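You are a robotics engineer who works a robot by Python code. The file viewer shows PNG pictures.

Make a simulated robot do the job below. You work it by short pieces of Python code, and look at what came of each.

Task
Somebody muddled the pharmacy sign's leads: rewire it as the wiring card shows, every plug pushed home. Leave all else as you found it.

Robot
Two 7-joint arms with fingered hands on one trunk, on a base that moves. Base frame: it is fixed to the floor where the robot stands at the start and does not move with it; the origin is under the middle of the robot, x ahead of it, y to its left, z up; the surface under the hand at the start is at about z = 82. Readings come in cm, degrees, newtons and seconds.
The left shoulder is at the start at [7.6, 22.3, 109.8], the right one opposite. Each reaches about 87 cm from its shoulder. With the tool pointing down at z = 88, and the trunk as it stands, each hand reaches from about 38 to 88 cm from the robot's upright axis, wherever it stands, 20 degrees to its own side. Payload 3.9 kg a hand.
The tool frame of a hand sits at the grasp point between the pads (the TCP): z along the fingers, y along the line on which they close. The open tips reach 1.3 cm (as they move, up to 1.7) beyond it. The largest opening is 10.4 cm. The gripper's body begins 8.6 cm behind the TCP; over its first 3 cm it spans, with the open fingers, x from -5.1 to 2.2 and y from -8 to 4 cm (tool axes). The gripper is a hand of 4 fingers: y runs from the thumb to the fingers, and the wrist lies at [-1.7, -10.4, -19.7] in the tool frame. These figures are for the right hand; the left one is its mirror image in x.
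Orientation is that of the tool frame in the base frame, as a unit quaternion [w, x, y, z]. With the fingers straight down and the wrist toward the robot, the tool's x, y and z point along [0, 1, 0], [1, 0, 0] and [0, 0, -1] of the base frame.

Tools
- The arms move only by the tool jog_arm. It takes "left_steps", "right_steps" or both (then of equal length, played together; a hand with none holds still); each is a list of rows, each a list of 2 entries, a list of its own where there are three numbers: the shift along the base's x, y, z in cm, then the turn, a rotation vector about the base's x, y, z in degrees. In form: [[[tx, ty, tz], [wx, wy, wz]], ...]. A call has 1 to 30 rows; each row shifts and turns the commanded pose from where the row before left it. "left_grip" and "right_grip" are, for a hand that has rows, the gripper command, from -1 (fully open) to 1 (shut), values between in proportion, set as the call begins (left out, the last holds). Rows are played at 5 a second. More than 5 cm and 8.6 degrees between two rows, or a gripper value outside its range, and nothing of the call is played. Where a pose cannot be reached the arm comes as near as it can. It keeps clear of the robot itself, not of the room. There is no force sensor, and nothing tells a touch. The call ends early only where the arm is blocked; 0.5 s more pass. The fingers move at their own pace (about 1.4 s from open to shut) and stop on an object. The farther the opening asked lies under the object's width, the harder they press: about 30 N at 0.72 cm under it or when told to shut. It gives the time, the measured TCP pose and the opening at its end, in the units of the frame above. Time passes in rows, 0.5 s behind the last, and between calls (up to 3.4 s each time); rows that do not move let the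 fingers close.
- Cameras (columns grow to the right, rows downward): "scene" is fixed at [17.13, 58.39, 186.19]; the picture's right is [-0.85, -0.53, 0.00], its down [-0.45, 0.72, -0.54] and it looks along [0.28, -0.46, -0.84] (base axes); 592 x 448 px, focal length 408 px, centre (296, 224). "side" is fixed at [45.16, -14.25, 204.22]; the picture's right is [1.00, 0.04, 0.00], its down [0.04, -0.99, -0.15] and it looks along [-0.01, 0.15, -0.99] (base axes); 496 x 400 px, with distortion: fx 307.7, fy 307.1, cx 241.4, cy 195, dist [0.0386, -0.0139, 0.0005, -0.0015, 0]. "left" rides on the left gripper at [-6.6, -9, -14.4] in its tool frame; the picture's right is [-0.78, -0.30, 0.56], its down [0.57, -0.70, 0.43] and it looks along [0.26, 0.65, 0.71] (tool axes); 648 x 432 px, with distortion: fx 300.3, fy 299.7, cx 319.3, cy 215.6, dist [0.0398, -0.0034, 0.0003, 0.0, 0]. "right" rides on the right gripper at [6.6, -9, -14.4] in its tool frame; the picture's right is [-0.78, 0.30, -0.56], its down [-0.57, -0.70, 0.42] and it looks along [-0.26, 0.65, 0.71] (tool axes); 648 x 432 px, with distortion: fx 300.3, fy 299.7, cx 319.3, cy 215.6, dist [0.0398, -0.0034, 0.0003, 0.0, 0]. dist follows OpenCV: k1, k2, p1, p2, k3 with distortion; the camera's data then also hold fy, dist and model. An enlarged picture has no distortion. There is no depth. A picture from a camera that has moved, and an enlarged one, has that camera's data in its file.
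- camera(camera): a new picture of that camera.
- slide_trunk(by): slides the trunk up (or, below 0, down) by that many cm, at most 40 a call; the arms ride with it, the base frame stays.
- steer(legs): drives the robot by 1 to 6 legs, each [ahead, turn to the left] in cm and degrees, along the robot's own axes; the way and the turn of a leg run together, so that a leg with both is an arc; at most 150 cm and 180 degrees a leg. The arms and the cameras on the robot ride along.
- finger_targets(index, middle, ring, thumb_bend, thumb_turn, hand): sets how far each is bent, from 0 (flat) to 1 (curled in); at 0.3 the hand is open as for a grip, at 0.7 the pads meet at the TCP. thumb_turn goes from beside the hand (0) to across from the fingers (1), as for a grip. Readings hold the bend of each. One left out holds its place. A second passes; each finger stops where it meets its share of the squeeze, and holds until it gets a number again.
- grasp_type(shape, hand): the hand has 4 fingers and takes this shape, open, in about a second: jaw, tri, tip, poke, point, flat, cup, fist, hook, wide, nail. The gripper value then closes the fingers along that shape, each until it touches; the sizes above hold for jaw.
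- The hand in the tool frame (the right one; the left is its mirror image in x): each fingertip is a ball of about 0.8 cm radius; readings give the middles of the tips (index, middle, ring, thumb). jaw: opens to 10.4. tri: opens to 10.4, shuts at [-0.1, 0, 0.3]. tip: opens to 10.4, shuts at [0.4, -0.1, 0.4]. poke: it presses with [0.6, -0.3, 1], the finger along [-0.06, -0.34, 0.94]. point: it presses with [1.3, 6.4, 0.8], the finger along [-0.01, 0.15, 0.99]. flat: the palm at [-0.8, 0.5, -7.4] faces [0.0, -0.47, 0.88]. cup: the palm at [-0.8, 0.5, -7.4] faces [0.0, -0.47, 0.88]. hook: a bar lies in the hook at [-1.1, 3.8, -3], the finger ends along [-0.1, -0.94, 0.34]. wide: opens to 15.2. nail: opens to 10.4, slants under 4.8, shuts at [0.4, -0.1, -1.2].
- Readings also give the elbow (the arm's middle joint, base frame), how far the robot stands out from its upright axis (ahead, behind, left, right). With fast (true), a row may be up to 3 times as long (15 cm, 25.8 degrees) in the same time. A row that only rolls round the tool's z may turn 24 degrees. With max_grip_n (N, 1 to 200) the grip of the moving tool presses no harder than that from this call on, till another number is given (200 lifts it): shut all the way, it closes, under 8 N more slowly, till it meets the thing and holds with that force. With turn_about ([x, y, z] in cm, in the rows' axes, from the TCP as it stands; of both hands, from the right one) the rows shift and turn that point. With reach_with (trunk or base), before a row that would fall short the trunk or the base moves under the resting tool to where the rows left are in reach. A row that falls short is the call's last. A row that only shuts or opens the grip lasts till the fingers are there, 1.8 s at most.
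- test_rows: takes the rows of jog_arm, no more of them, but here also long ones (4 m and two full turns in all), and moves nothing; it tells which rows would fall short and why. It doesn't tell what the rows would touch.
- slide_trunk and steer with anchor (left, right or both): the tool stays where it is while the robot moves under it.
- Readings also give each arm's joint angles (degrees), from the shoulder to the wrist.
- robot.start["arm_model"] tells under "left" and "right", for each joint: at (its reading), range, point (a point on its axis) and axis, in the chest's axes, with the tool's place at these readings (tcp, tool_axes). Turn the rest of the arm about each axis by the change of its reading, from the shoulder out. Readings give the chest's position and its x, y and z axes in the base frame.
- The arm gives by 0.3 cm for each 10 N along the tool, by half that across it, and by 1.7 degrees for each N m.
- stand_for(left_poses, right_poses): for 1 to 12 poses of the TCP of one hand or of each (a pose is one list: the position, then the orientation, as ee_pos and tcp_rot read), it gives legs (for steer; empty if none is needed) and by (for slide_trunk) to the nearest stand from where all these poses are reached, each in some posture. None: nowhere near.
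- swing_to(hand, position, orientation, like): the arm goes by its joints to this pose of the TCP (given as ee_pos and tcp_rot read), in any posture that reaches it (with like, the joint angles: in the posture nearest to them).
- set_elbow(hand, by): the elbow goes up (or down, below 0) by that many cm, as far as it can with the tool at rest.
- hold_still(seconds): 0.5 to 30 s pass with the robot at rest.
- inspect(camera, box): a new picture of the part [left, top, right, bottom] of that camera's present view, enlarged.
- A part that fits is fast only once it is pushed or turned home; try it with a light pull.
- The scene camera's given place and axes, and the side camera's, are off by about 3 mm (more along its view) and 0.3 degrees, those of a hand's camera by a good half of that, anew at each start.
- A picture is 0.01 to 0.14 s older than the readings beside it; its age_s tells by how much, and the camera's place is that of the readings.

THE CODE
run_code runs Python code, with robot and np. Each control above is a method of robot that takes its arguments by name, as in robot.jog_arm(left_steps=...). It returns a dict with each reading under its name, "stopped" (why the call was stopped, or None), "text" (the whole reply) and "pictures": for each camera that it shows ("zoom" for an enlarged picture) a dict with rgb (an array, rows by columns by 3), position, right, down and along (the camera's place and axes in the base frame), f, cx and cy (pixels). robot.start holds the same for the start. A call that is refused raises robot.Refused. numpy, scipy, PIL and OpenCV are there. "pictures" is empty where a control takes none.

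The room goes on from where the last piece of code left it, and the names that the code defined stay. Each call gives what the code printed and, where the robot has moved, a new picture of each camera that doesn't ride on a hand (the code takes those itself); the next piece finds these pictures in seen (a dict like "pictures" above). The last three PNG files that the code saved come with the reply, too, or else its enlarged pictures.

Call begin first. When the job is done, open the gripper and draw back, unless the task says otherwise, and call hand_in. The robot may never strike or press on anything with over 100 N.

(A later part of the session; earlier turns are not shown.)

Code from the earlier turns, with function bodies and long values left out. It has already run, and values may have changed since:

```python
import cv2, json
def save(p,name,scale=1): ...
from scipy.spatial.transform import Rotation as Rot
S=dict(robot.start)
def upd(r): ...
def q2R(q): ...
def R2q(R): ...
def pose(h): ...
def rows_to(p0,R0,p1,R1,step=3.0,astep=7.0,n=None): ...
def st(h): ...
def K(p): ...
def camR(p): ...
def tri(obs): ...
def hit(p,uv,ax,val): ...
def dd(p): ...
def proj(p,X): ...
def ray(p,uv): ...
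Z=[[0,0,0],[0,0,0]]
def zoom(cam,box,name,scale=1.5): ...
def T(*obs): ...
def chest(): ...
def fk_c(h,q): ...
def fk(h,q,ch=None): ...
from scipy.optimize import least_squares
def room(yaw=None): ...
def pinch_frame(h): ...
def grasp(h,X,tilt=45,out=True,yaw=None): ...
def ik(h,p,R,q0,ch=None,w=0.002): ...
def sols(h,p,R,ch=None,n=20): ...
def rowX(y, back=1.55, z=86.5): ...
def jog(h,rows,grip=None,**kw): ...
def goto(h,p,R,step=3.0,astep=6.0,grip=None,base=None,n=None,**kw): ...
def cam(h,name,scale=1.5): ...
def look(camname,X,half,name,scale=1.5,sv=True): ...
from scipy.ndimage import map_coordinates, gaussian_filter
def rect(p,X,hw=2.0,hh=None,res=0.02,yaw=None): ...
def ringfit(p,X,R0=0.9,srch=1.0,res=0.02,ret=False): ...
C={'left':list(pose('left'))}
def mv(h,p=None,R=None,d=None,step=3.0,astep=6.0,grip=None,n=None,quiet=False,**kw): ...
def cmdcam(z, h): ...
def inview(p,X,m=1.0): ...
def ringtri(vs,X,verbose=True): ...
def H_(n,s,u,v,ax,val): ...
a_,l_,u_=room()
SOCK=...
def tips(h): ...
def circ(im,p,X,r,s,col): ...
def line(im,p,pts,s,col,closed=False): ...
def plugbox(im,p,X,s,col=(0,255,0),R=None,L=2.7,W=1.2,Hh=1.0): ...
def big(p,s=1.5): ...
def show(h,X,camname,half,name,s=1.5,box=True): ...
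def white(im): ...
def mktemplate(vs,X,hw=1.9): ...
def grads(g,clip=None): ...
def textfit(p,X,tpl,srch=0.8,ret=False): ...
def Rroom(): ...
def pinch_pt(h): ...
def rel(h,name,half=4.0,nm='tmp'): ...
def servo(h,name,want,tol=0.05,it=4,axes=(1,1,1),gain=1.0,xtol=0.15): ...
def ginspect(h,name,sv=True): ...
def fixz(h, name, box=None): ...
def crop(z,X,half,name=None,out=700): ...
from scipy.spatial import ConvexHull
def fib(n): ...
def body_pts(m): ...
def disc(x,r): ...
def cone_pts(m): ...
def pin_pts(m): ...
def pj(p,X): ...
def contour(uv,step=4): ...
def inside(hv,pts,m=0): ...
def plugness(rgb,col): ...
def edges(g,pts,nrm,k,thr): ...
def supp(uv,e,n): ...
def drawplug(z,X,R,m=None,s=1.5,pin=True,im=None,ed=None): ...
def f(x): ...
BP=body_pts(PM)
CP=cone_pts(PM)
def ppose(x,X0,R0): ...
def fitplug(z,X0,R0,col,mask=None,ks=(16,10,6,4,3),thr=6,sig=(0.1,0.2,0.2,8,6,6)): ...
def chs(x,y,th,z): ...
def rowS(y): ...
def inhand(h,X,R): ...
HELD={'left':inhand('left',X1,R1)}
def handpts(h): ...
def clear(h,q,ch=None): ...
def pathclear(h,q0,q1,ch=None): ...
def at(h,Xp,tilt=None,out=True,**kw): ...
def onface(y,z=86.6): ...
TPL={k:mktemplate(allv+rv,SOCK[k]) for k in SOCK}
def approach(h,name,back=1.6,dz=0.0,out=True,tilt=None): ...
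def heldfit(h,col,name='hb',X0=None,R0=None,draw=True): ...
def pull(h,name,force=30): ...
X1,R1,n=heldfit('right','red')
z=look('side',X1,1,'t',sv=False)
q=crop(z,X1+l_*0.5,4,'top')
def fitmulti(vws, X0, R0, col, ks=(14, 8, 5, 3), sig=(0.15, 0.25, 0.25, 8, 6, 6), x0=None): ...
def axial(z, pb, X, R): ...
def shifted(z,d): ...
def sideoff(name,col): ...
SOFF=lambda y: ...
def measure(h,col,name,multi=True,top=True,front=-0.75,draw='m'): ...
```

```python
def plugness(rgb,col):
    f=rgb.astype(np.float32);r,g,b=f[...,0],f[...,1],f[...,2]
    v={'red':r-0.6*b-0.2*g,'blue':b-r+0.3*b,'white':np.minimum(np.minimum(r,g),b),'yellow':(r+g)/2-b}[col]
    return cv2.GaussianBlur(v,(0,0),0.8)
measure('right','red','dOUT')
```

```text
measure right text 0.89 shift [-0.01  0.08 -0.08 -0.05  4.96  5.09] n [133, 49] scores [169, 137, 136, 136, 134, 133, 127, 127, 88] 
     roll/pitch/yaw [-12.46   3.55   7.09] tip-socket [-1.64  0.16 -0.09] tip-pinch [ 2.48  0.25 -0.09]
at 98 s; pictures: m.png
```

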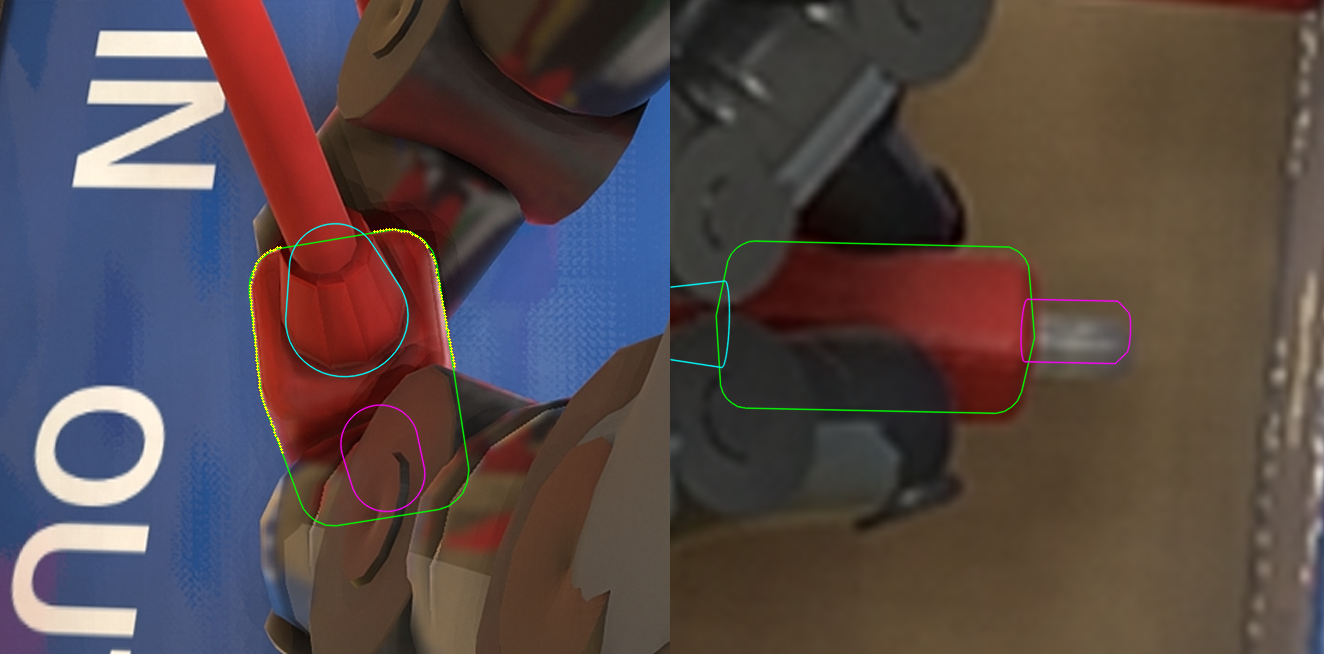

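```python
PP=np.vstack([disc(-0.03,0.275),disc(0.78,0.275),disc(0.85,0.24),disc(0.9,0.15)])
def fitmulti(vws,X0,R0,col,ks=(14,8,5,3),sig=(0.15,0.25,0.25,10,6,6),x0=None):
    x=np.zeros(6) if x0 is None else np.array(x0,float);sig=np.array(sig)
    vws=[v if len(v)>5 else (*v,BP) for v in vws]
    for k in ks:
        X,R=ppose(x,X0,R0);E=[]
        for z,g,mask,thr,ksc,M in vws:
            ub=pj(z,X+M@R.T);pb,nb,hb=contour(ub,2 if ksc>0.9 else 0.5);keep=mask(z,pb,X,R)
            if M is BP and ksc>0.9:
                uc=pj(z,X+CP@R.T);keep=keep&~inside(uc[ConvexHull(uc).vertices],pb,8)
            E.append(edges(g,pb[keep],nb[keep],max(2.5,k*ksc),thr))
        def f(x):
            X,R=ppose(x,X0,R0);o=[]
            for (z,g,mask,thr,ksc,M),(e,n) in zip(vws,E):
                if len(e)==0: continue
                r=supp(pj(z,X+M@R.T),e,n);c=max(0.8,k/6)*(1 if ksc>0.9 else 0.8);o.append(r/c/(1+(r/c)**2)**0.3)
            return np.r_[np.concatenate(o),2*x/sig]
        x=least_squares(f,x,x_scale=sig,max_nfev=15).x
    X,R=ppose(x,X0,R0);out=[];score=0
    for (z,g,mask,thr,ksc,M),(e,n) in zip(vws,E):
        if len(e)==0: out.append(e);continue
        ok=abs(supp(pj(z,X+M@R.T),e,n))<(1.2 if ksc>0.9 else 0.8);out.append(e[ok])
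        v=lambda q:map_coordinates(g,[q[:,1],q[:,0]],order=1)
        score+=np.clip(v(e[ok]-2*n[ok])-v(e[ok]+2*n[ok]),0,35).sum()/35
    return X,R,x,out,score-0.5*((2*x/sig)**2).sum()
def pinness(rgb):
    f=rgb.astype(np.float32);return cv2.GaussianBlur(2*(f[...,2]-0.5*f[...,0]),(0,0),0.6)
def measure(h,col,name,multi=True,top=True,front=-0.6,draw='m',pin=True):
    zt=look(h,SOCK[name]-u_*1.2,4,'tmp',sv=False);Xc,sc=textfit(zt,SOCK[name],TPL[name]);d=SOCK[name]-Xc if sc>0.3 else np.zeros(3)
    p,Rh=pose(h);p=p+d
    if HELD.get(h) is not None: X0=p+Rh@HELD[h][0];R0=Rh@HELD[h][1]
    else: X0=pinch_pt(h)+d+a_*1.6;R0=Rroom()
    z=shifted(look(h,pinch_pt(h)-a_*0.6,1,'hb',sv=False),d)
    lim=pj(z,np.array([X0+R0@np.array([-1.25,0,0])]))[0][1]+30
    vws=[(z,plugness(z['rgb'],col),lambda z,pb,X,R:pb[:,1]<lim,6,1.0)]
    if top:
        zs=shifted(look('side',X0,1,'t',sv=False),SOFF(X0[1]))
        vws.append((zs,plugness(zs['rgb'],col),lambda z,pb,X,R:(axial(z,pb,X,R)>front)&(axial(z,pb,X,R)<-0.2),4,0.3))
        if pin: vws.append((zs,pinness(zs['rgb']),lambda z,pb,X,R:axial(z,pb,X,R)>0.2,4,0.3,PP))
    starts=[np.zeros(6)]+([np.array([0,dy,dz,ro,pi,0]) for dy,dz,ro,pi in[(0,.15,0,0),(0,-.15,0,0),(.15,0,0,0),(-.15,0,0,0),(0,.1,-10,0),(0,-.1,10,0),(0,.1,10,0),(0,-.1,-10,0),(0,0,0,5),(0,0,0,-5)]] if multi else [])
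    rs=[fitmulti(vws,X0,R0,col,x0=s0) for s0 in starts];best=max(rs,key=lambda r:r[4]);X1,R1,x,es,score=best
    HELD[h]=(Rh.T@(X1-p),Rh.T@R1)
    ax=Rroom().T@R1[:,0];yl=Rroom().T@R1[:,1]
    ang=np.degrees([np.arcsin(yl[2]),-np.arcsin(ax[2]),np.arctan2(ax[1],ax[0])]);tip=Rroom().T@(X1+R1[:,0]*0.9-SOCK[name])
    print('  measure',h,'text',round(sc,2),'shift',x,'n',[len(e) for e in es],'scores',sorted([round(r[4]) for r in rs])[::-1],'\n     roll/pitch/yaw',ang,'tip-socket',tip,'tip-pinch',Rroom().T@(X1+R1[:,0]*0.9-pinch_pt(h)-d))
    if draw:
        im=drawplug(z,X1,R1,ed=es[0])
        if top: im=np.hstack([im[:,150:820],drawplug(crop(zs,X1-a_*0.3,3.0,out=im.shape[0]),X1,R1,s=1)])
        save(im,draw+'.png')
    return tip,ang
measure('right','red','dOUT')
```

```text
measure right text 0.9 shift [-0.01 -0.03 -0.04 -0.84  2.75 -1.23] n [126, 22, 54] scores [196, 195, 194, 180, 173, 163, 155, 152, 150, 120, 113] 
     roll/pitch/yaw [-12.68   7.11   5.38] tip-socket [-1.66  0.08 -0.26] tip-pinch [ 2.46  0.17 -0.26]
at 98 s; pictures: m.png
```

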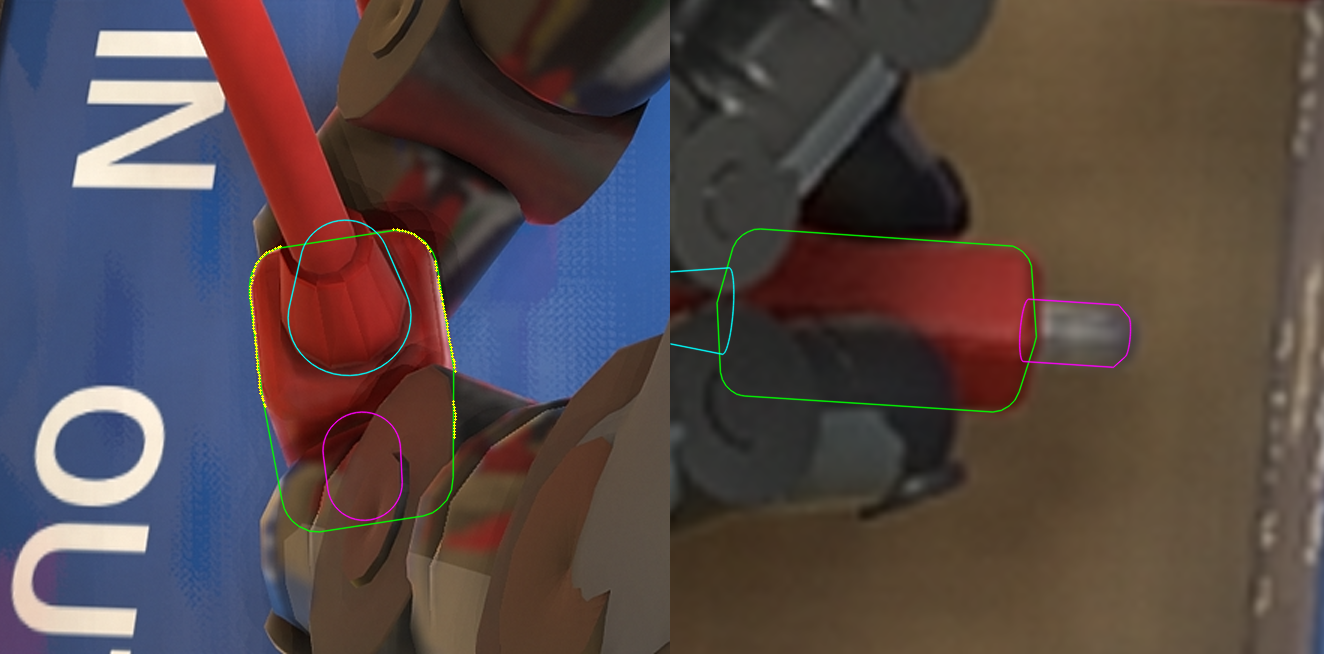

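```python
def held_world(h):
    p,Rh=pose(h);return p+Rh@HELD[h][0],Rh@HELD[h][1]
Xr,Rr_=held_world('right')
z=look('left',Xr+a_*0.5,3,'t',sv=False)
zt=look('left',SOCK['12V']-u_*1.2,5,'tmp',sv=False);print(textfit(zt,SOCK['12V'],TPL['12V']),SOCK['12V'])
save(drawplug(z,Xr,Rr_),'a.png');cam('left','b')
```

```text
(array([57.45, 50.59, 86.58]), 0.3575935959815979) [57.46 50.64 86.65]
at 98 s; pictures: a.png, b.png
```

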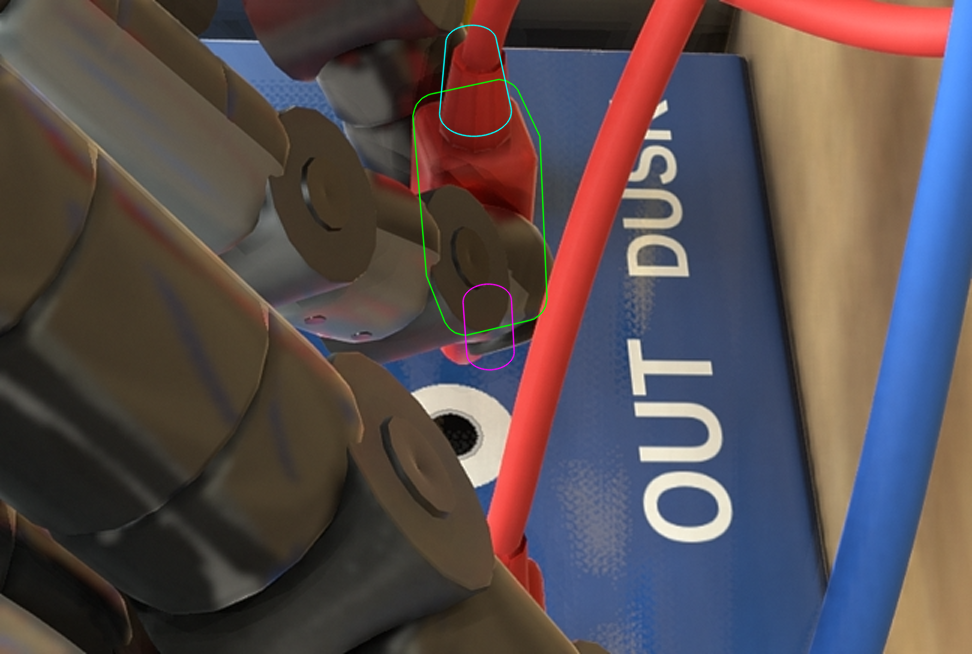

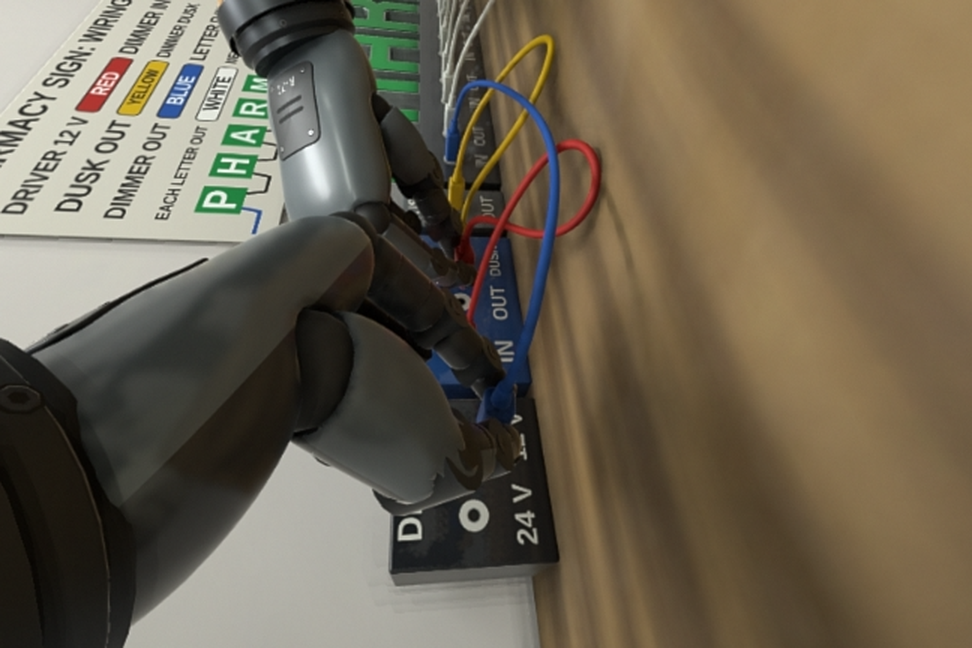

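```python
INTHR={}
def edges(g,pts,nrm,k,thr):
    t=np.arange(-k,k+0.01,0.25);Q=pts[:,None,:]+t[None,:,None]*nrm[:,None,:]
    v=map_coordinates(g,[Q[...,1],Q[...,0]],order=1,mode='nearest');d=-(v[:,4:]-v[:,:-4]);tt=t[2:-2]
    lo=INTHR.get(id(g))
    if lo is not None:
        Qi=Q[:,2:-2]-4*nrm[:,None,:];d=d*(map_coordinates(g,[Qi[...,1],Qi[...,0]],order=1,mode='nearest')>lo)
    j=(d*np.exp(-0.5*(tt/(0.9*k))**2)).argmax(1);s=d[np.arange(len(j)),j]
    ok=(s>thr)&(j>0)&(j<d.shape[1]-1)
    return (pts+tt[j][:,None]*nrm)[ok],nrm[ok]
def measure(h,col,name,multi=True,top=True,front=-0.6,draw='m',pin=True,frac=0.5,dl=30):
    zt=look(h,SOCK[name]-u_*1.2,4,'tmp',sv=False);Xc,sc=textfit(zt,SOCK[name],TPL[name]);d=SOCK[name]-Xc if sc>0.3 else np.zeros(3)
    p,Rh=pose(h);p=p+d
    if HELD.get(h) is not None: X0=p+Rh@HELD[h][0];R0=Rh@HELD[h][1]
    else: X0=pinch_pt(h)+d+a_*1.6;R0=Rroom()
    z=shifted(look(h,pinch_pt(h)-a_*0.6,1,'hb',sv=False),d)
    lim=pj(z,np.array([X0+R0@np.array([-1.25,0,0])]))[0][1]+dl
    g=plugness(z['rgb'],col);c=pj(z,np.array([X0+R0@np.array([-2.8,0,0])]))[0].astype(int)
    INTHR.clear();INTHR[id(g)]=frac*np.median(g[c[1]-35:c[1]+35,c[0]-35:c[0]+35])
    vws=[(z,g,lambda z,pb,X,R:pb[:,1]<lim,5,1.0)]
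    if top:
        zs=shifted(look('side',X0,1,'t',sv=False),SOFF(X0[1]))
        vws.append((zs,plugness(zs['rgb'],col),lambda z,pb,X,R:(axial(z,pb,X,R)>front)&(axial(z,pb,X,R)<-0.2),4,0.3))
        if pin: vws.append((zs,pinness(zs['rgb']),lambda z,pb,X,R:axial(z,pb,X,R)>0.2,4,0.3,PP))
    starts=[np.zeros(6)]+([np.array([0,dy,dz,ro,pi,0]) for dy,dz,ro,pi in[(0,.15,0,0),(0,-.15,0,0),(.15,0,0,0),(-.15,0,0,0),(0,.1,-10,0),(0,-.1,10,0),(0,.1,10,0),(0,-.1,-10,0),(0,0,0,5),(0,0,0,-5)]] if multi else [])
    rs=[fitmulti(vws,X0,R0,col,x0=s0) for s0 in starts];best=max(rs,key=lambda r:r[4]);X1,R1,x,es,score=best
    HELD[h]=(Rh.T@(X1-p),Rh.T@R1);INTHR.clear()
    ax=Rroom().T@R1[:,0];yl=Rroom().T@R1[:,1]
    ang=np.degrees([np.arcsin(yl[2]),-np.arcsin(ax[2]),np.arctan2(ax[1],ax[0])]);tip=Rroom().T@(X1+R1[:,0]*0.9-SOCK[name])
    print('  measure',h,'text',round(sc,2),'shift',x,'n',[len(e) for e in es],'scores',sorted([round(r[4]) for r in rs])[::-1],'\n     roll/pitch/yaw',ang,'tip-socket',tip,'tip-pinch',Rroom().T@(X1+R1[:,0]*0.9-pinch_pt(h)-d))
    if draw:
        im=drawplug(z,X1,R1,ed=es[0])
        if top: im=np.hstack([im[:,150:820],drawplug(crop(zs,X1-a_*0.3,3.0,out=im.shape[0]),X1,R1,s=1)])
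        save(im,draw+'.png')
    return tip,ang
measure('right','red','dOUT')
```

```text
measure right text 0.9 shift [ 0.02 -0.03  0.06 -0.6  -3.65 -2.01] n [123, 22, 51] scores [192, 189, 185, 185, 184, 180, 176, 170, 169, 168, 164] 
     roll/pitch/yaw [-13.63   3.51   3.29] tip-socket [-1.62 -0.04 -0.04] tip-pinch [ 2.5   0.05 -0.05]
at 98 s; pictures: m.png
```

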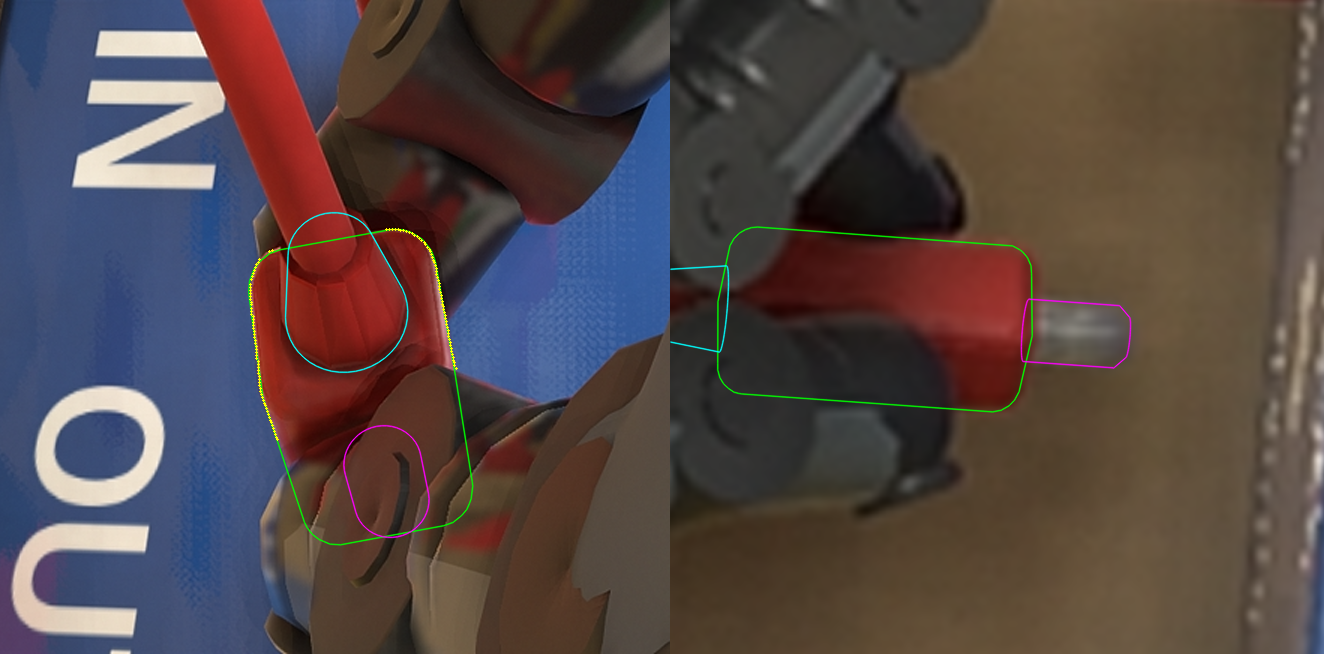

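```python
def plug_target(h,name,tipoff,rollfix=0.7):
    # hand pose that puts the held pin's tip at tipoff (room axes) from the socket, axis straight
    Xw,Rw=held_world(h);p,Rh=pose(h);ax=Rw[:,0]
    v=np.cross(ax,a_);D=Rot.from_rotvec(v/max(np.linalg.norm(v),1e-9)*np.arcsin(np.linalg.norm(v))).as_matrix()
    yl=D@Rw[:,1];roll=np.arctan2(yl@u_,yl@l_)
    D=Rot.from_rotvec(-a_*roll*rollfix).as_matrix()@D
    Rn=D@Rh;tip_h=HELD[h][0]+HELD[h][1][:,0]*0.9
    return SOCK[name]+Rroom()@np.array(tipoff)-Rn@tip_h,Rn
def carry(h,name,lift=3.0,back=2.5,rollfix=0.7,step=2.0):
    p,R=plug_target(h,name,[-back,0,lift],rollfix)
    mv(h,d=u_*lift-a_*0.8,step=1.5,quiet=True)
    mv(h,p,R,step=step);print('   clear',clear(h,S[h+'_joint angles']))
    mv(h,p-u_*lift+a_*(back-1.0),R,step=1.0);print('   clear',clear(h,S[h+'_joint angles']))
at('left',[44,56.5,86.8],step=1.5)
p,R=plug_target('right','12V',[-1,0,0]);print(robot.test_rows(right_steps=rows_to(*C['right'],p,R))['text'])
carry('right','12V')
measure('right','red','12V')
```

```text
mv left at [43.98 56.52 87.29] err [-0.03  0.01 -0.02] ang [0.07 0.22 0.  ] elb [2.99, 44.12, 95.87] j [  38.   31.    2.   69.   93.  -88. -121.] w 0.72
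   clear [19.32 78.88  3.65]
every row is in reach
right fingertips at the last pose, as now bent (base frame): [[54.2, 52.1, 86.6], [49.9, 50.0, 91.1], [50.3, 48.9, 92.8], [53.7, 50.0, 86.2]]
 mv right at [52.38 50.8  90.08] err [-0.07 -0.15  0.01] ang [-0.35  0.11 -0.04] elb [39.04, 6.16, 103.32] j [ 71.   7. -82.  61.  -6. -66.  54.] w 0.4
   clear [10.95 43.86  5.45]
 mv right at [53.88 50.76 87.04] err [-0.07 -0.1  -0.03] ang [-0.25  0.08  0.01] elb [38.03, 6.37, 102.21] j [ 69.   6. -84.  55.  -9. -62.  57.] w 0.41
   clear [ 9.39 43.79  2.52]
  measure right text 0.41 shift [-0.12  0.14 -0.2  -1.81  0.76  2.89] n [89, 24, 41] scores [146, 137, 121, 94, 67, 67, 66, 64, 64, 61, 58] 
     roll/pitch/yaw [-6.17  0.87  2.88] tip-socket [-1.18 -0.08 -0.06] tip-pinch [ 2.38  0.16 -0.15]
at 104 s; pictures: scene, side, m.png
```

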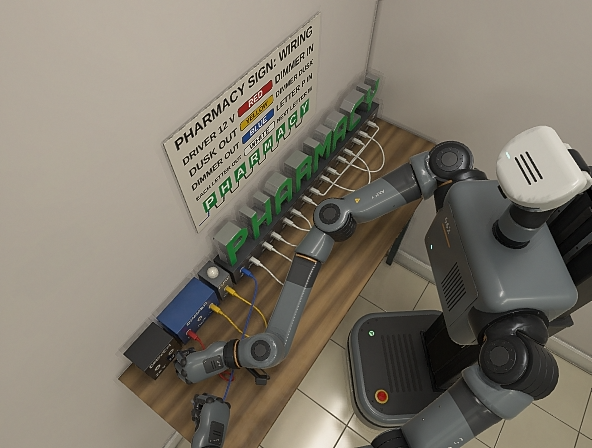

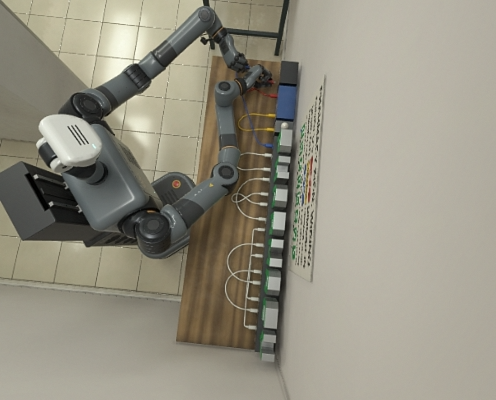

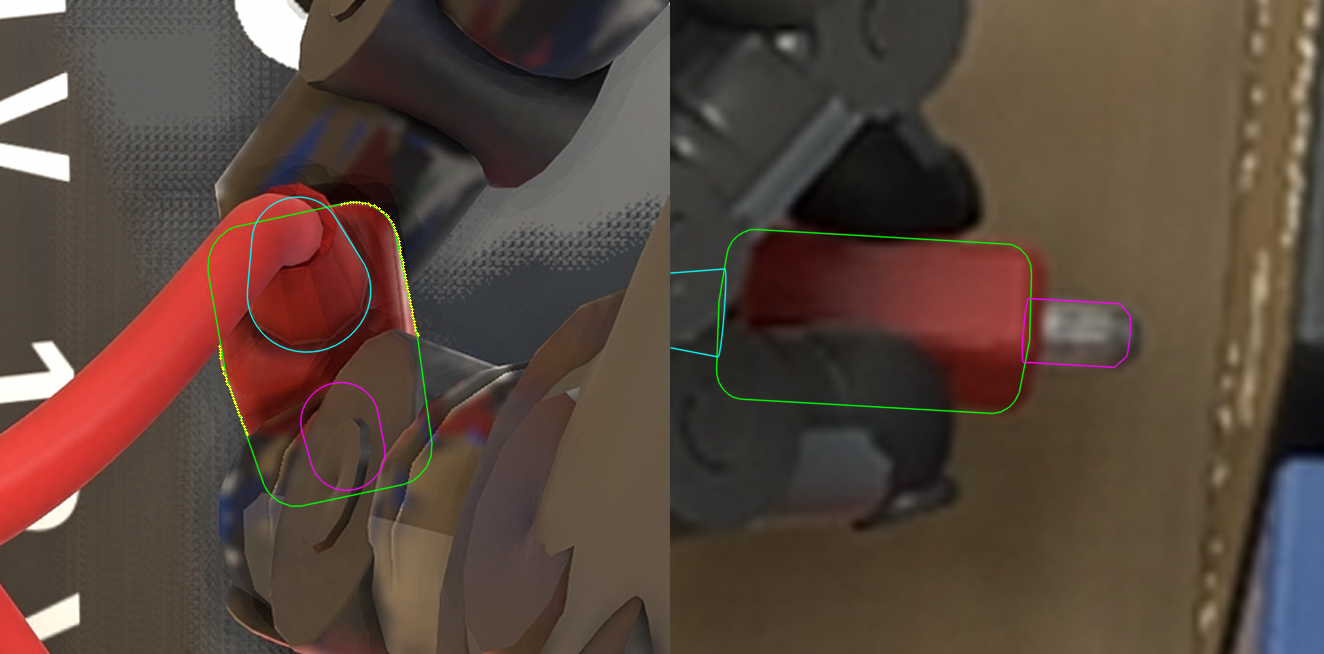

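```python
z=look('right',SOCK['12V']-u_*1,6,'a');print(textfit(z,SOCK['12V'],TPL['12V']),textfit(z,SOCK['24V'],TPL['24V']),SOCK['12V'],SOCK['24V'])
z=look('left',SOCK['12V']-u_*1,5,'b')
```

```text
(array([57.47, 50.89, 86.44]), 0.4072871208190918) (array([57.73, 55.34, 86.44]), 0.9275253415107727) [57.46 50.64 86.65] [57.72 55.07 86.65]
at 104 s; pictures: a.png, b.png
```

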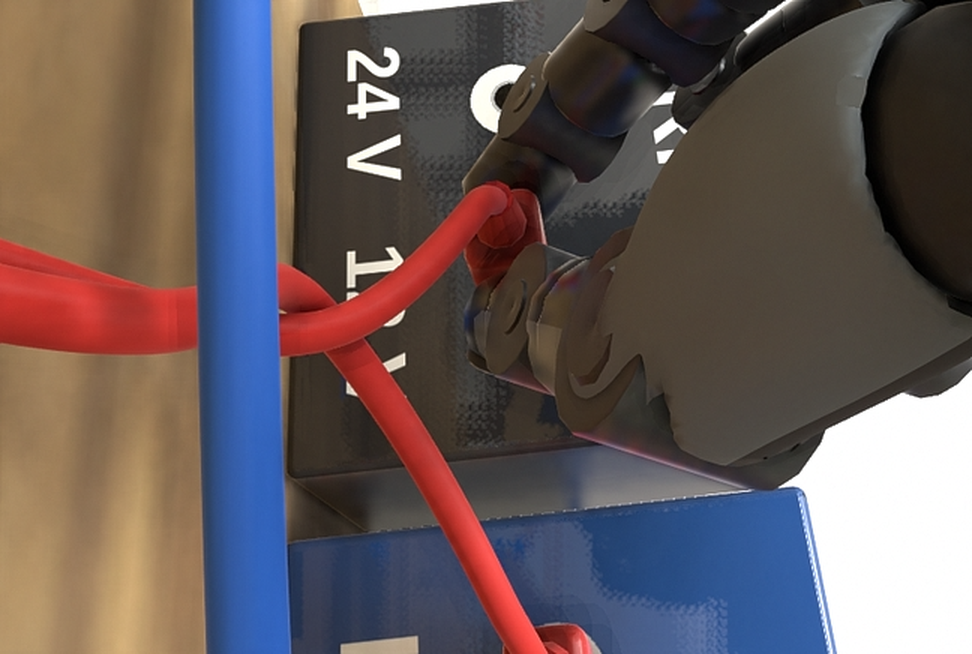

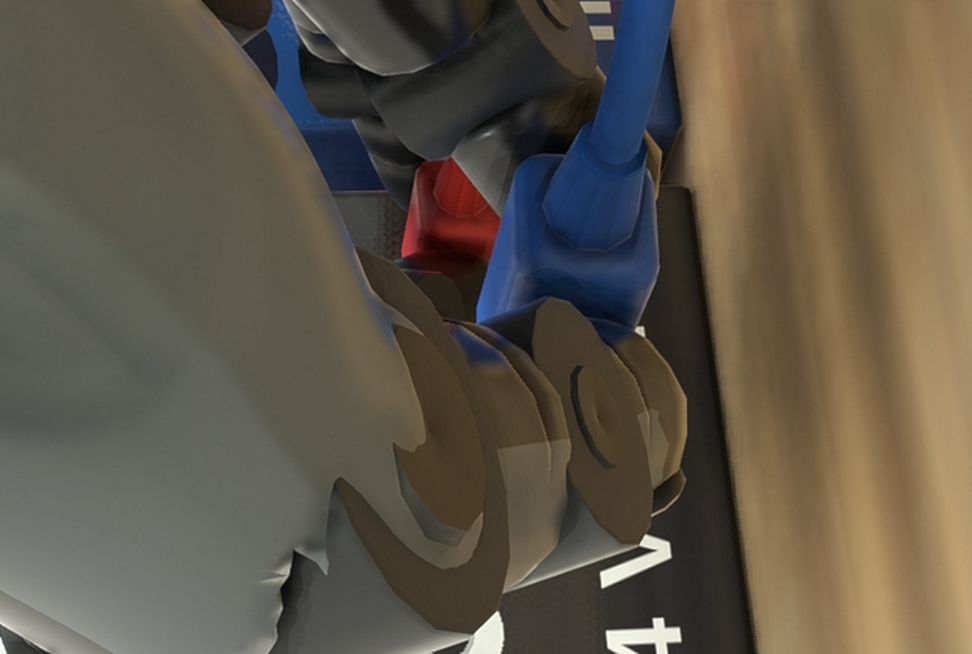

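```python
def tipnow(h,name):
    zt=look(h,SOCK[name]-u_*1.2,4,'tmp',sv=False);Xc,sc=textfit(zt,SOCK[name],TPL[name])
    Xw,Rw=held_world(h);return Rroom().T@(Xw+Rw[:,0]*0.9-Xc),sc
def tipservo(h,name,want,tol=0.05,it=5,gain=0.7):
    for i in range(it+1):
        t,sc=tipnow(h,name);e=np.array(want)-t;print('  tip',t,round(sc,2))
        assert sc>0.28
        if (abs(e[1:]).max()<tol and abs(e[0])<0.15) or i==it: return t
        d=e*(gain if i else 1.0)
        if abs(e[0])<0.15: d[0]=0
        mv(h,d=Rroom()@d,quiet=True,step=0.4)
tipservo('right','12V',[-0.45,0,0])
measure('right','red','12V',multi=True)
```

```text
tip [-1.18 -0.08 -0.06] 0.42
  tip [-0.38  0.18 -0.14] 0.39
  tip [-0.31  0.08  0.02] 0.38
  tip [-0.29  0.07  0.11] 0.41
  tip [-0.33 -0.07  0.04] 0.38
  tip [-0.43 -0.02  0.13] 0.3
  measure right text 0.3 shift [-0.12 -0.09 -0.06  4.04 -0.5  -0.76] n [95, 23, 22] scores [126, 123, 121, 117, 114, 113, 90, 80, 69, 34, 30] 
     roll/pitch/yaw [-2.36  0.25  2.06] tip-socket [-0.54 -0.03 -0.11] tip-pinch [ 2.26  0.04 -0.18]
at 107 s; pictures: scene, side, m.png
```

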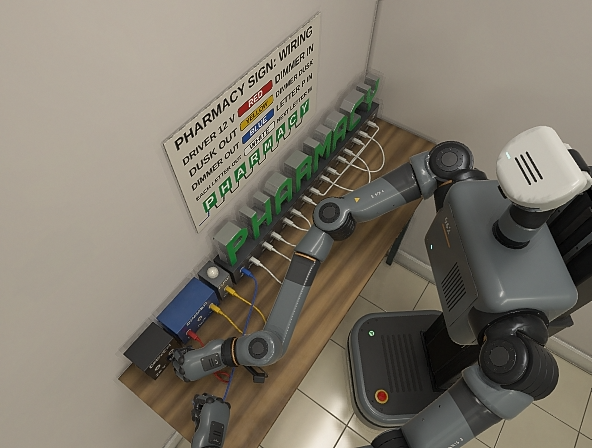

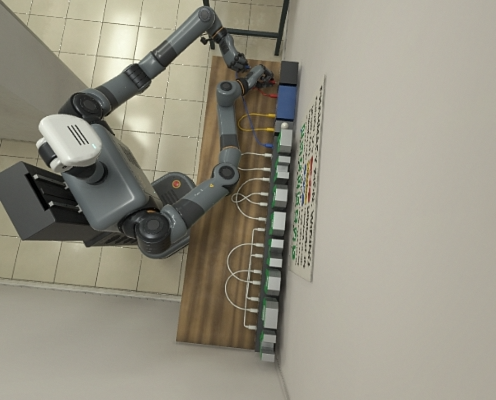

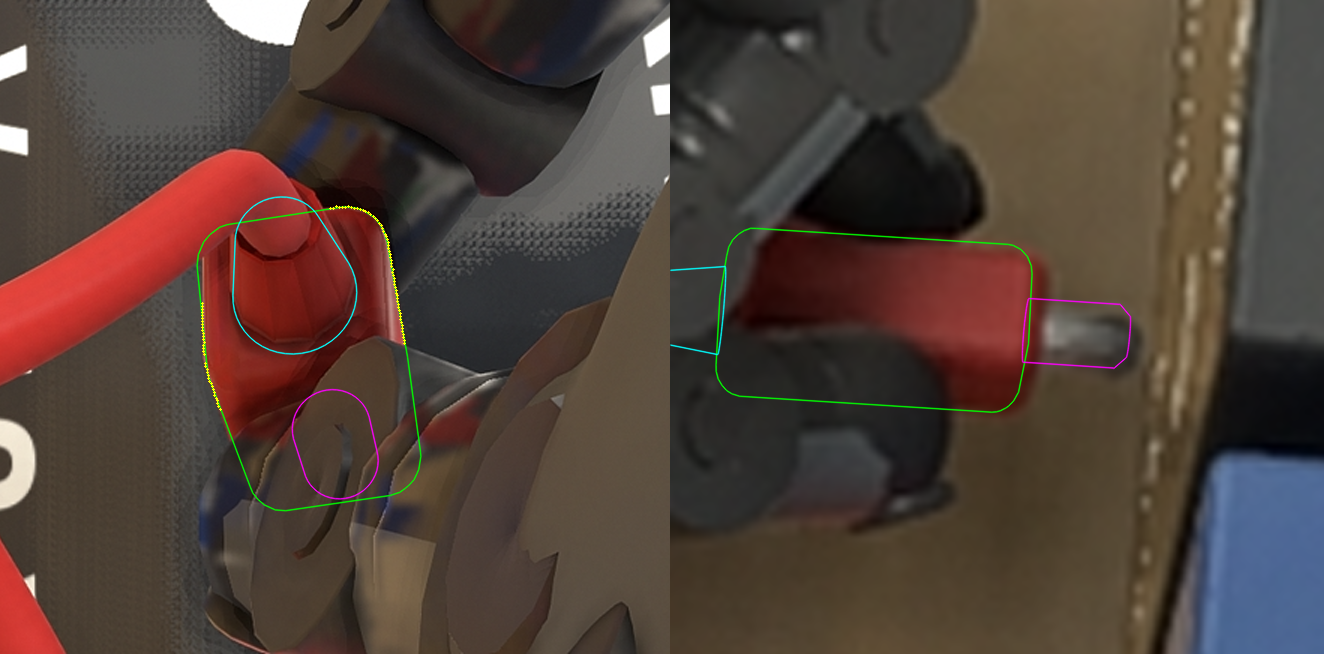

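```python
def handoff(h,name):
    X=SOCK[name];s=-1 if h=='left' else 1
    z=look(h,X-u_*1.8+l_*s*1.0,5.5,'tmp',sv=False);ds=[];ws=[]
    for k in SOCK:
        if k in TPL and abs(SOCK[k][1]-X[1])<6.5 and inview(z,SOCK[k]-u_*2.8,1.3):
            Xc,sc=textfit(z,SOCK[k],TPL[k])
            if sc>0.35: ds.append(SOCK[k]-Xc);ws.append(sc**3*(3 if k==name else 1))
    if not ds: return None,0
    ds=np.array(ds);ws=np.array(ws);b=ds[ws.argmax()];ok=np.linalg.norm(ds-b,axis=1)<0.12
    return (ds[ok]*ws[ok,None]).sum(0)/ws[ok].sum(),round(float(ws[ok].sum()),2)
def tipnow(h,name):
    d,w=handoff(h,name);Xw,Rw=held_world(h);return Rroom().T@(Xw+d+Rw[:,0]*0.9-SOCK[name]),w
def rel(h,name):
    d,w=handoff(h,name);return Rroom().T@(pinch_pt(h)+d-SOCK[name]),w,SOCK[name]-d
def measure(h,col,name,multi=True,top=True,front=-0.6,draw='m',pin=True,frac=0.5,dl=30):
    d,sc=handoff(h,name)
    if d is None: d=np.zeros(3);print('  NO LABEL')
    p,Rh=pose(h);p=p+d
    if HELD.get(h) is not None: X0=p+Rh@HELD[h][0];R0=Rh@HELD[h][1]
    else: X0=pinch_pt(h)+d+a_*1.6;R0=Rroom()
    z=shifted(look(h,pinch_pt(h)-a_*0.6,1,'hb',sv=False),d)
    lim=pj(z,np.array([X0+R0@np.array([-1.25,0,0])]))[0][1]+dl
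    g=plugness(z['rgb'],col);c=pj(z,np.array([X0+R0@np.array([-2.8,0,0])]))[0].astype(int)
    INTHR.clear();INTHR[id(g)]=frac*np.median(g[c[1]-35:c[1]+35,c[0]-35:c[0]+35])
    vws=[(z,g,lambda z,pb,X,R:pb[:,1]<lim,5,1.0)]
    if top:
        zs=shifted(look('side',X0,1,'t',sv=False),SOFF(X0[1]))
        def mb(z,pb,X,R):
            u=pj(z,X+np.array([[0,0,0],[0,1,0.]])@R.T);dd_=u[1]-u[0];lat=((pb-u[0])@dd_)/(dd_@dd_)
            return (axial(z,pb,X,R)>front)&((abs(lat)>0.36)|(col!='white'))
        vws.append((zs,plugness(zs['rgb'],col),mb,4,0.3))
        if pin: vws.append((zs,pinness(zs['rgb']),lambda z,pb,X,R:(axial(z,pb,X,R)>0.2)&(axial(z,pb,X,R)<0.65),4,0.3,PP))
    starts=[np.zeros(6)]+([np.array([dx,dy,dz,ro,pi,0]) for dx,dy,dz,ro,pi in[(0,0,.15,0,0),(0,0,-.15,0,0),(0,.15,0,0,0),(0,-.15,0,0,0),(0,0,.1,-10,0),(0,0,-.1,10,0),(0,0,.1,10,0),(0,0,-.1,-10,0),(0.15,0,0,0,4),(-0.15,0,0,0,-4),(0.2,0,0,0,0)]] if multi else [])
    rs=[fitmulti(vws,X0,R0,col,x0=s0,sig=(0.25,0.25,0.25,10,6,6)) for s0 in starts];best=max(rs,key=lambda r:r[4]);X1,R1,x,es,score=best
    HELD[h]=(Rh.T@(X1-p),Rh.T@R1);INTHR.clear()
    ax=Rroom().T@R1[:,0];yl=Rroom().T@R1[:,1]
    ang=np.degrees([np.arcsin(yl[2]),-np.arcsin(ax[2]),np.arctan2(ax[1],ax[0])]);tip=Rroom().T@(X1+R1[:,0]*0.9-SOCK[name])
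    print('  measure',h,'text',sc,d,'shift',x,'n',[len(e) for e in es],'scores',sorted([round(r[4]) for r in rs])[::-1][:6],'\n     roll/pitch/yaw',ang,'tip-socket',tip,'tip-pinch',Rroom().T@(X1+R1[:,0]*0.9-pinch_pt(h)-d))
    if draw:
        im=drawplug(z,X1,R1,ed=es[0])
        if top:
            q=crop(zs,X1-a_*0.3,3.0,out=im.shape[0]);i2=drawplug(q,X1,R1,s=1)
            line(i2,q,[SOCK[name]-a_*0.4,SOCK[name]+a_*0.6],1,(255,255,0));line(i2,q,[SOCK[name]-l_*0.8,SOCK[name]+l_*0.8],1,(255,255,0))
            im=np.hstack([im[:,150:820],i2])
        save(im,draw+'.png')
    return tip,ang
measure('right','red','12V')
```

```text
measure right text 0.79 [-0.01 -0.09  0.23] shift [ 0.05 -0.03  0.01  0.95  0.54 -2.4 ] n [105, 72, 0] scores [169, 161, 155, 154, 154, 152] 
     roll/pitch/yaw [-1.4   0.77 -0.33] tip-socket [-0.49 -0.25  0.1 ] tip-pinch [ 2.31 -0.1  -0.19]
at 107 s; pictures: m.png
```

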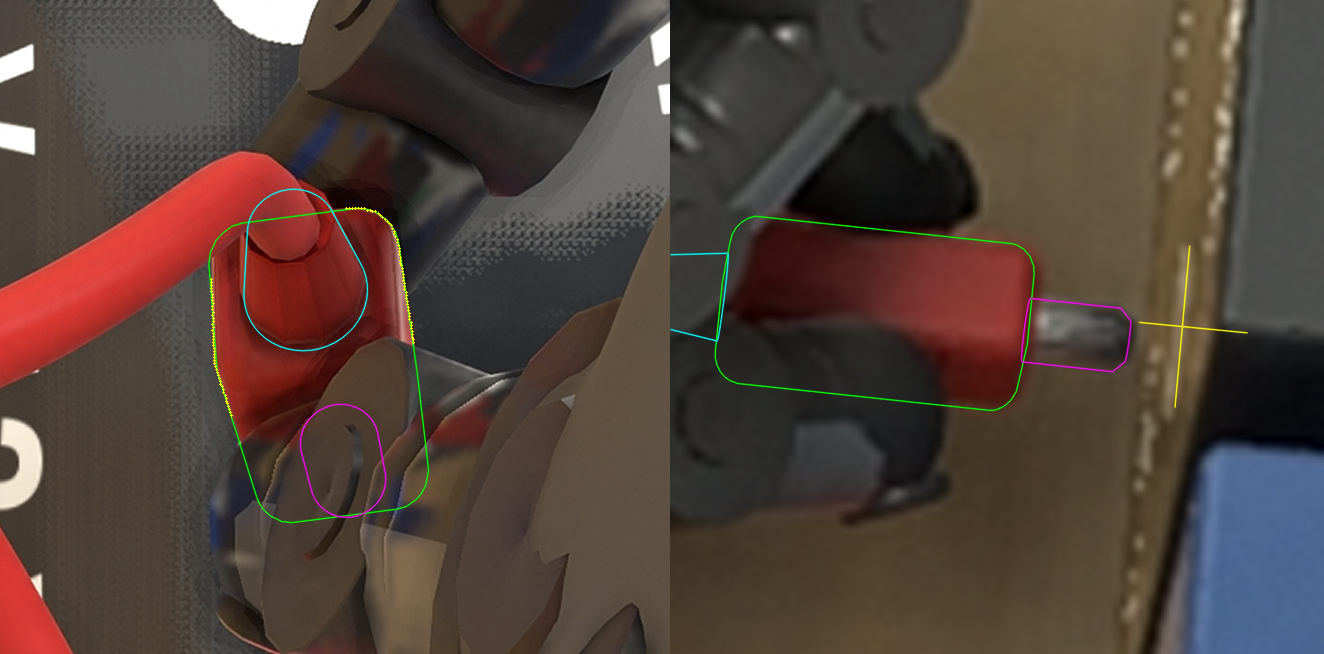

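```python
mv('right',d=Rroom()@np.array([0.1,0.18,-0.07]),quiet=True)
print(tipnow('right','12V'))
def push(h,name,dist,step=0.15):
    r=mv(h,d=a_*dist,step=step,quiet=True);t,w=tipnow(h,name)
    print('  push',dist,'tip',t,w,'lag',Rroom().T@(pose(h)[0]-C[h][0]),'w',S[h+'_width'],S[h+'_fingertips'][0],S[h+'_fingertips'][3]);return t
push('right','12V',0.3)
push('right','12V',0.4)
measure('right','red','12V',pin=False)
```

```text
(array([-0.37, -0.16,  0.01]), 0.95)
  push 0.3 tip [-0.21 -0.29 -0.13] 0.99 lag [-0.04 -0.22  0.  ] w 0.44 [0.75, 0.84, 0.28] [-0.14, -1.13, 0.23]
  push 0.4 tip [ 0.02  0.03 -0.01] 1.07 lag [-0.21  0.03  0.09] w 0.44 [0.75, 0.84, 0.28] [-0.14, -1.13, 0.23]
  measure right text 1.05 [-0.01 -0.09  0.21] shift [ 0.02 -0.07 -0.04  0.96 -0.23  1.22] n [108, 71] scores [168, 168, 167, 164, 164, 147] 
     roll/pitch/yaw [-0.34  0.52  0.95] tip-socket [ 0.04  0.01 -0.03] tip-pinch [ 2.33 -0.11 -0.22]
at 109 s; pictures: scene, side, m.png
```

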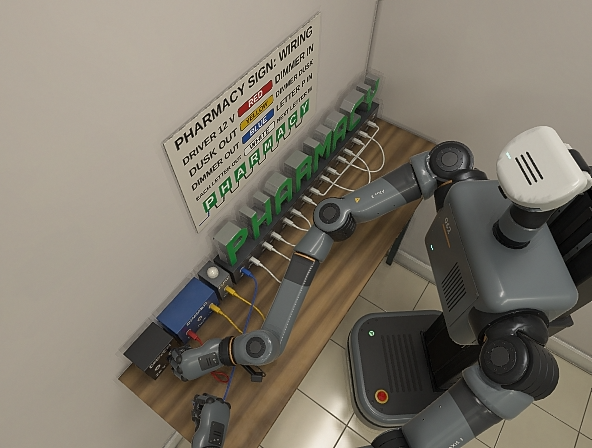

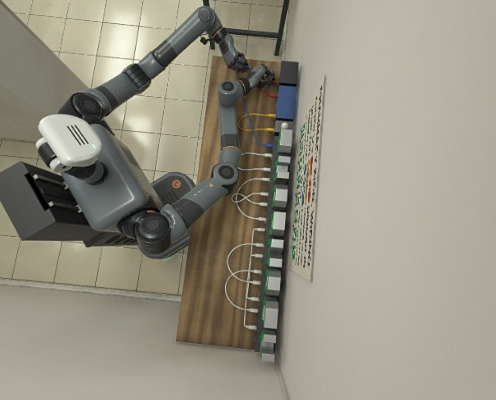

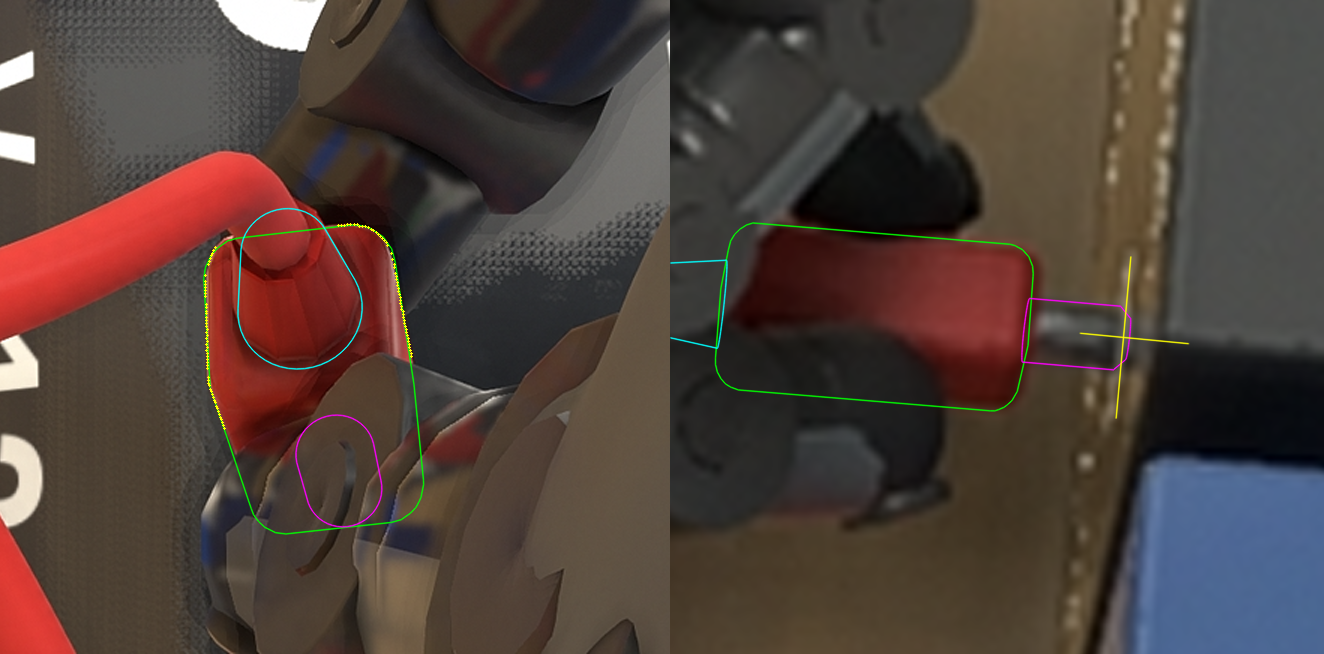

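```python
push('right','12V',0.5)
push('right','12V',0.4)
measure('right','red','12V',pin=False)
```

```text
push 0.5 tip [ 0.34  0.08 -0.28] 1.13 lag [-0.41  0.02  0.  ] w 0.45 [0.71, 0.94, 0.36] [0.07, -1.12, 0.18]
  push 0.4 tip [ 0.43  0.22 -0.05] 1.11 lag [-0.72  0.11  0.12] w 0.45 [0.71, 0.94, 0.36] [0.07, -1.12, 0.18]
  measure right text 1.15 [0.   0.03 0.17] shift [-0.06 -0.16  0.07  0.9   0.29 -0.36] n [106, 71] scores [163, 160, 159, 159, 156, 155] 
     roll/pitch/yaw [0.75 1.14 0.89] tip-socket [0.37 0.04 0.  ] tip-pinch [ 2.27 -0.28 -0.18]
at 112 s; pictures: scene, side, m.png
```

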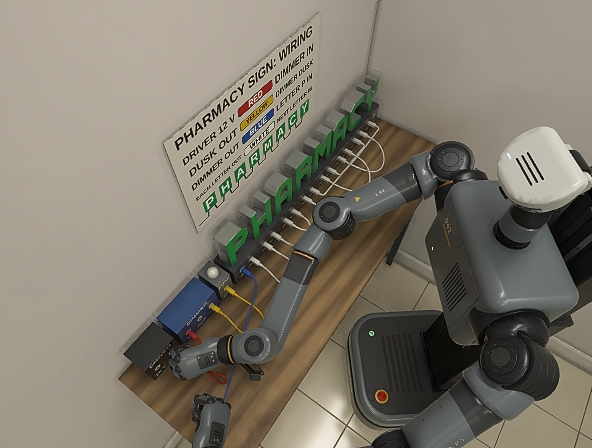

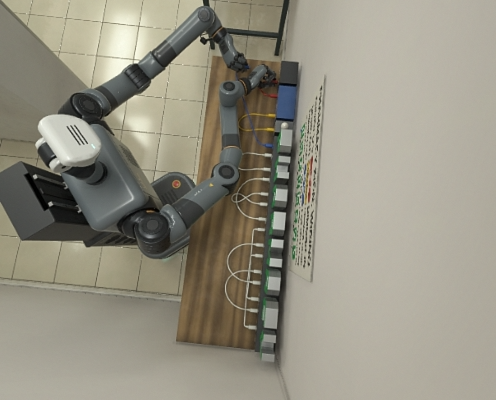

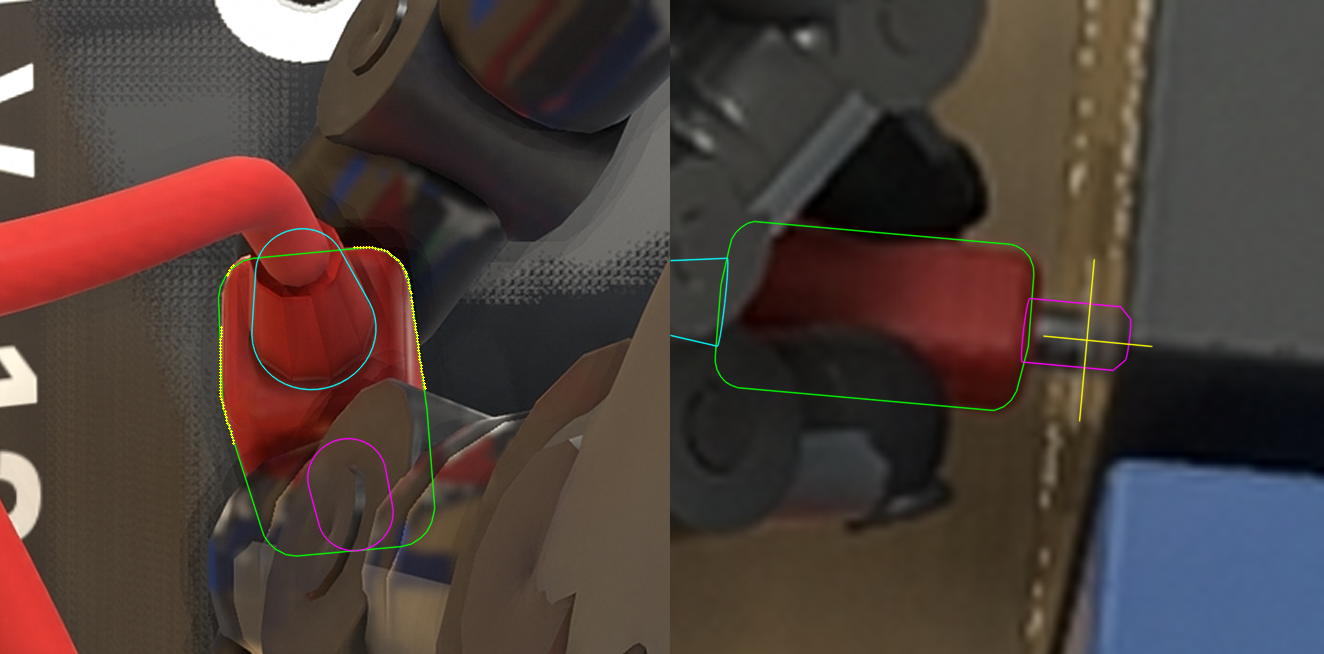

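```python
for k in range(3):
    t=push('right','12V',0.3)
    if t[0]>0.85: break
measure('right','red','12V',pin=False)
```

```text
push 0.3 tip [ 0.79 -0.14 -0.02] 1.19 lag [-0.6   0.02  0.03] w 0.45 [0.71, 0.94, 0.36] [0.07, -1.12, 0.18]
  push 0.3 tip [ 0.99 -0.11  0.12] 1.24 lag [-0.7   0.08  0.2 ] w 0.46 [0.7, 0.75, 0.32] [-0.05, -1.17, 0.36]
  measure right text 1.23 [-0.01 -0.09  0.2 ] shift [ 0.22  0.29 -0.16  4.37 -0.23 -2.31] n [140, 41] scores [173, 169, 145, 119, 107, 88] 
     roll/pitch/yaw [ 5.42  0.56 -1.28] tip-socket [ 1.21  0.09 -0.03] tip-pinch [ 2.49 -0.09 -0.31]
at 114 s; pictures: scene, side, m.png
```

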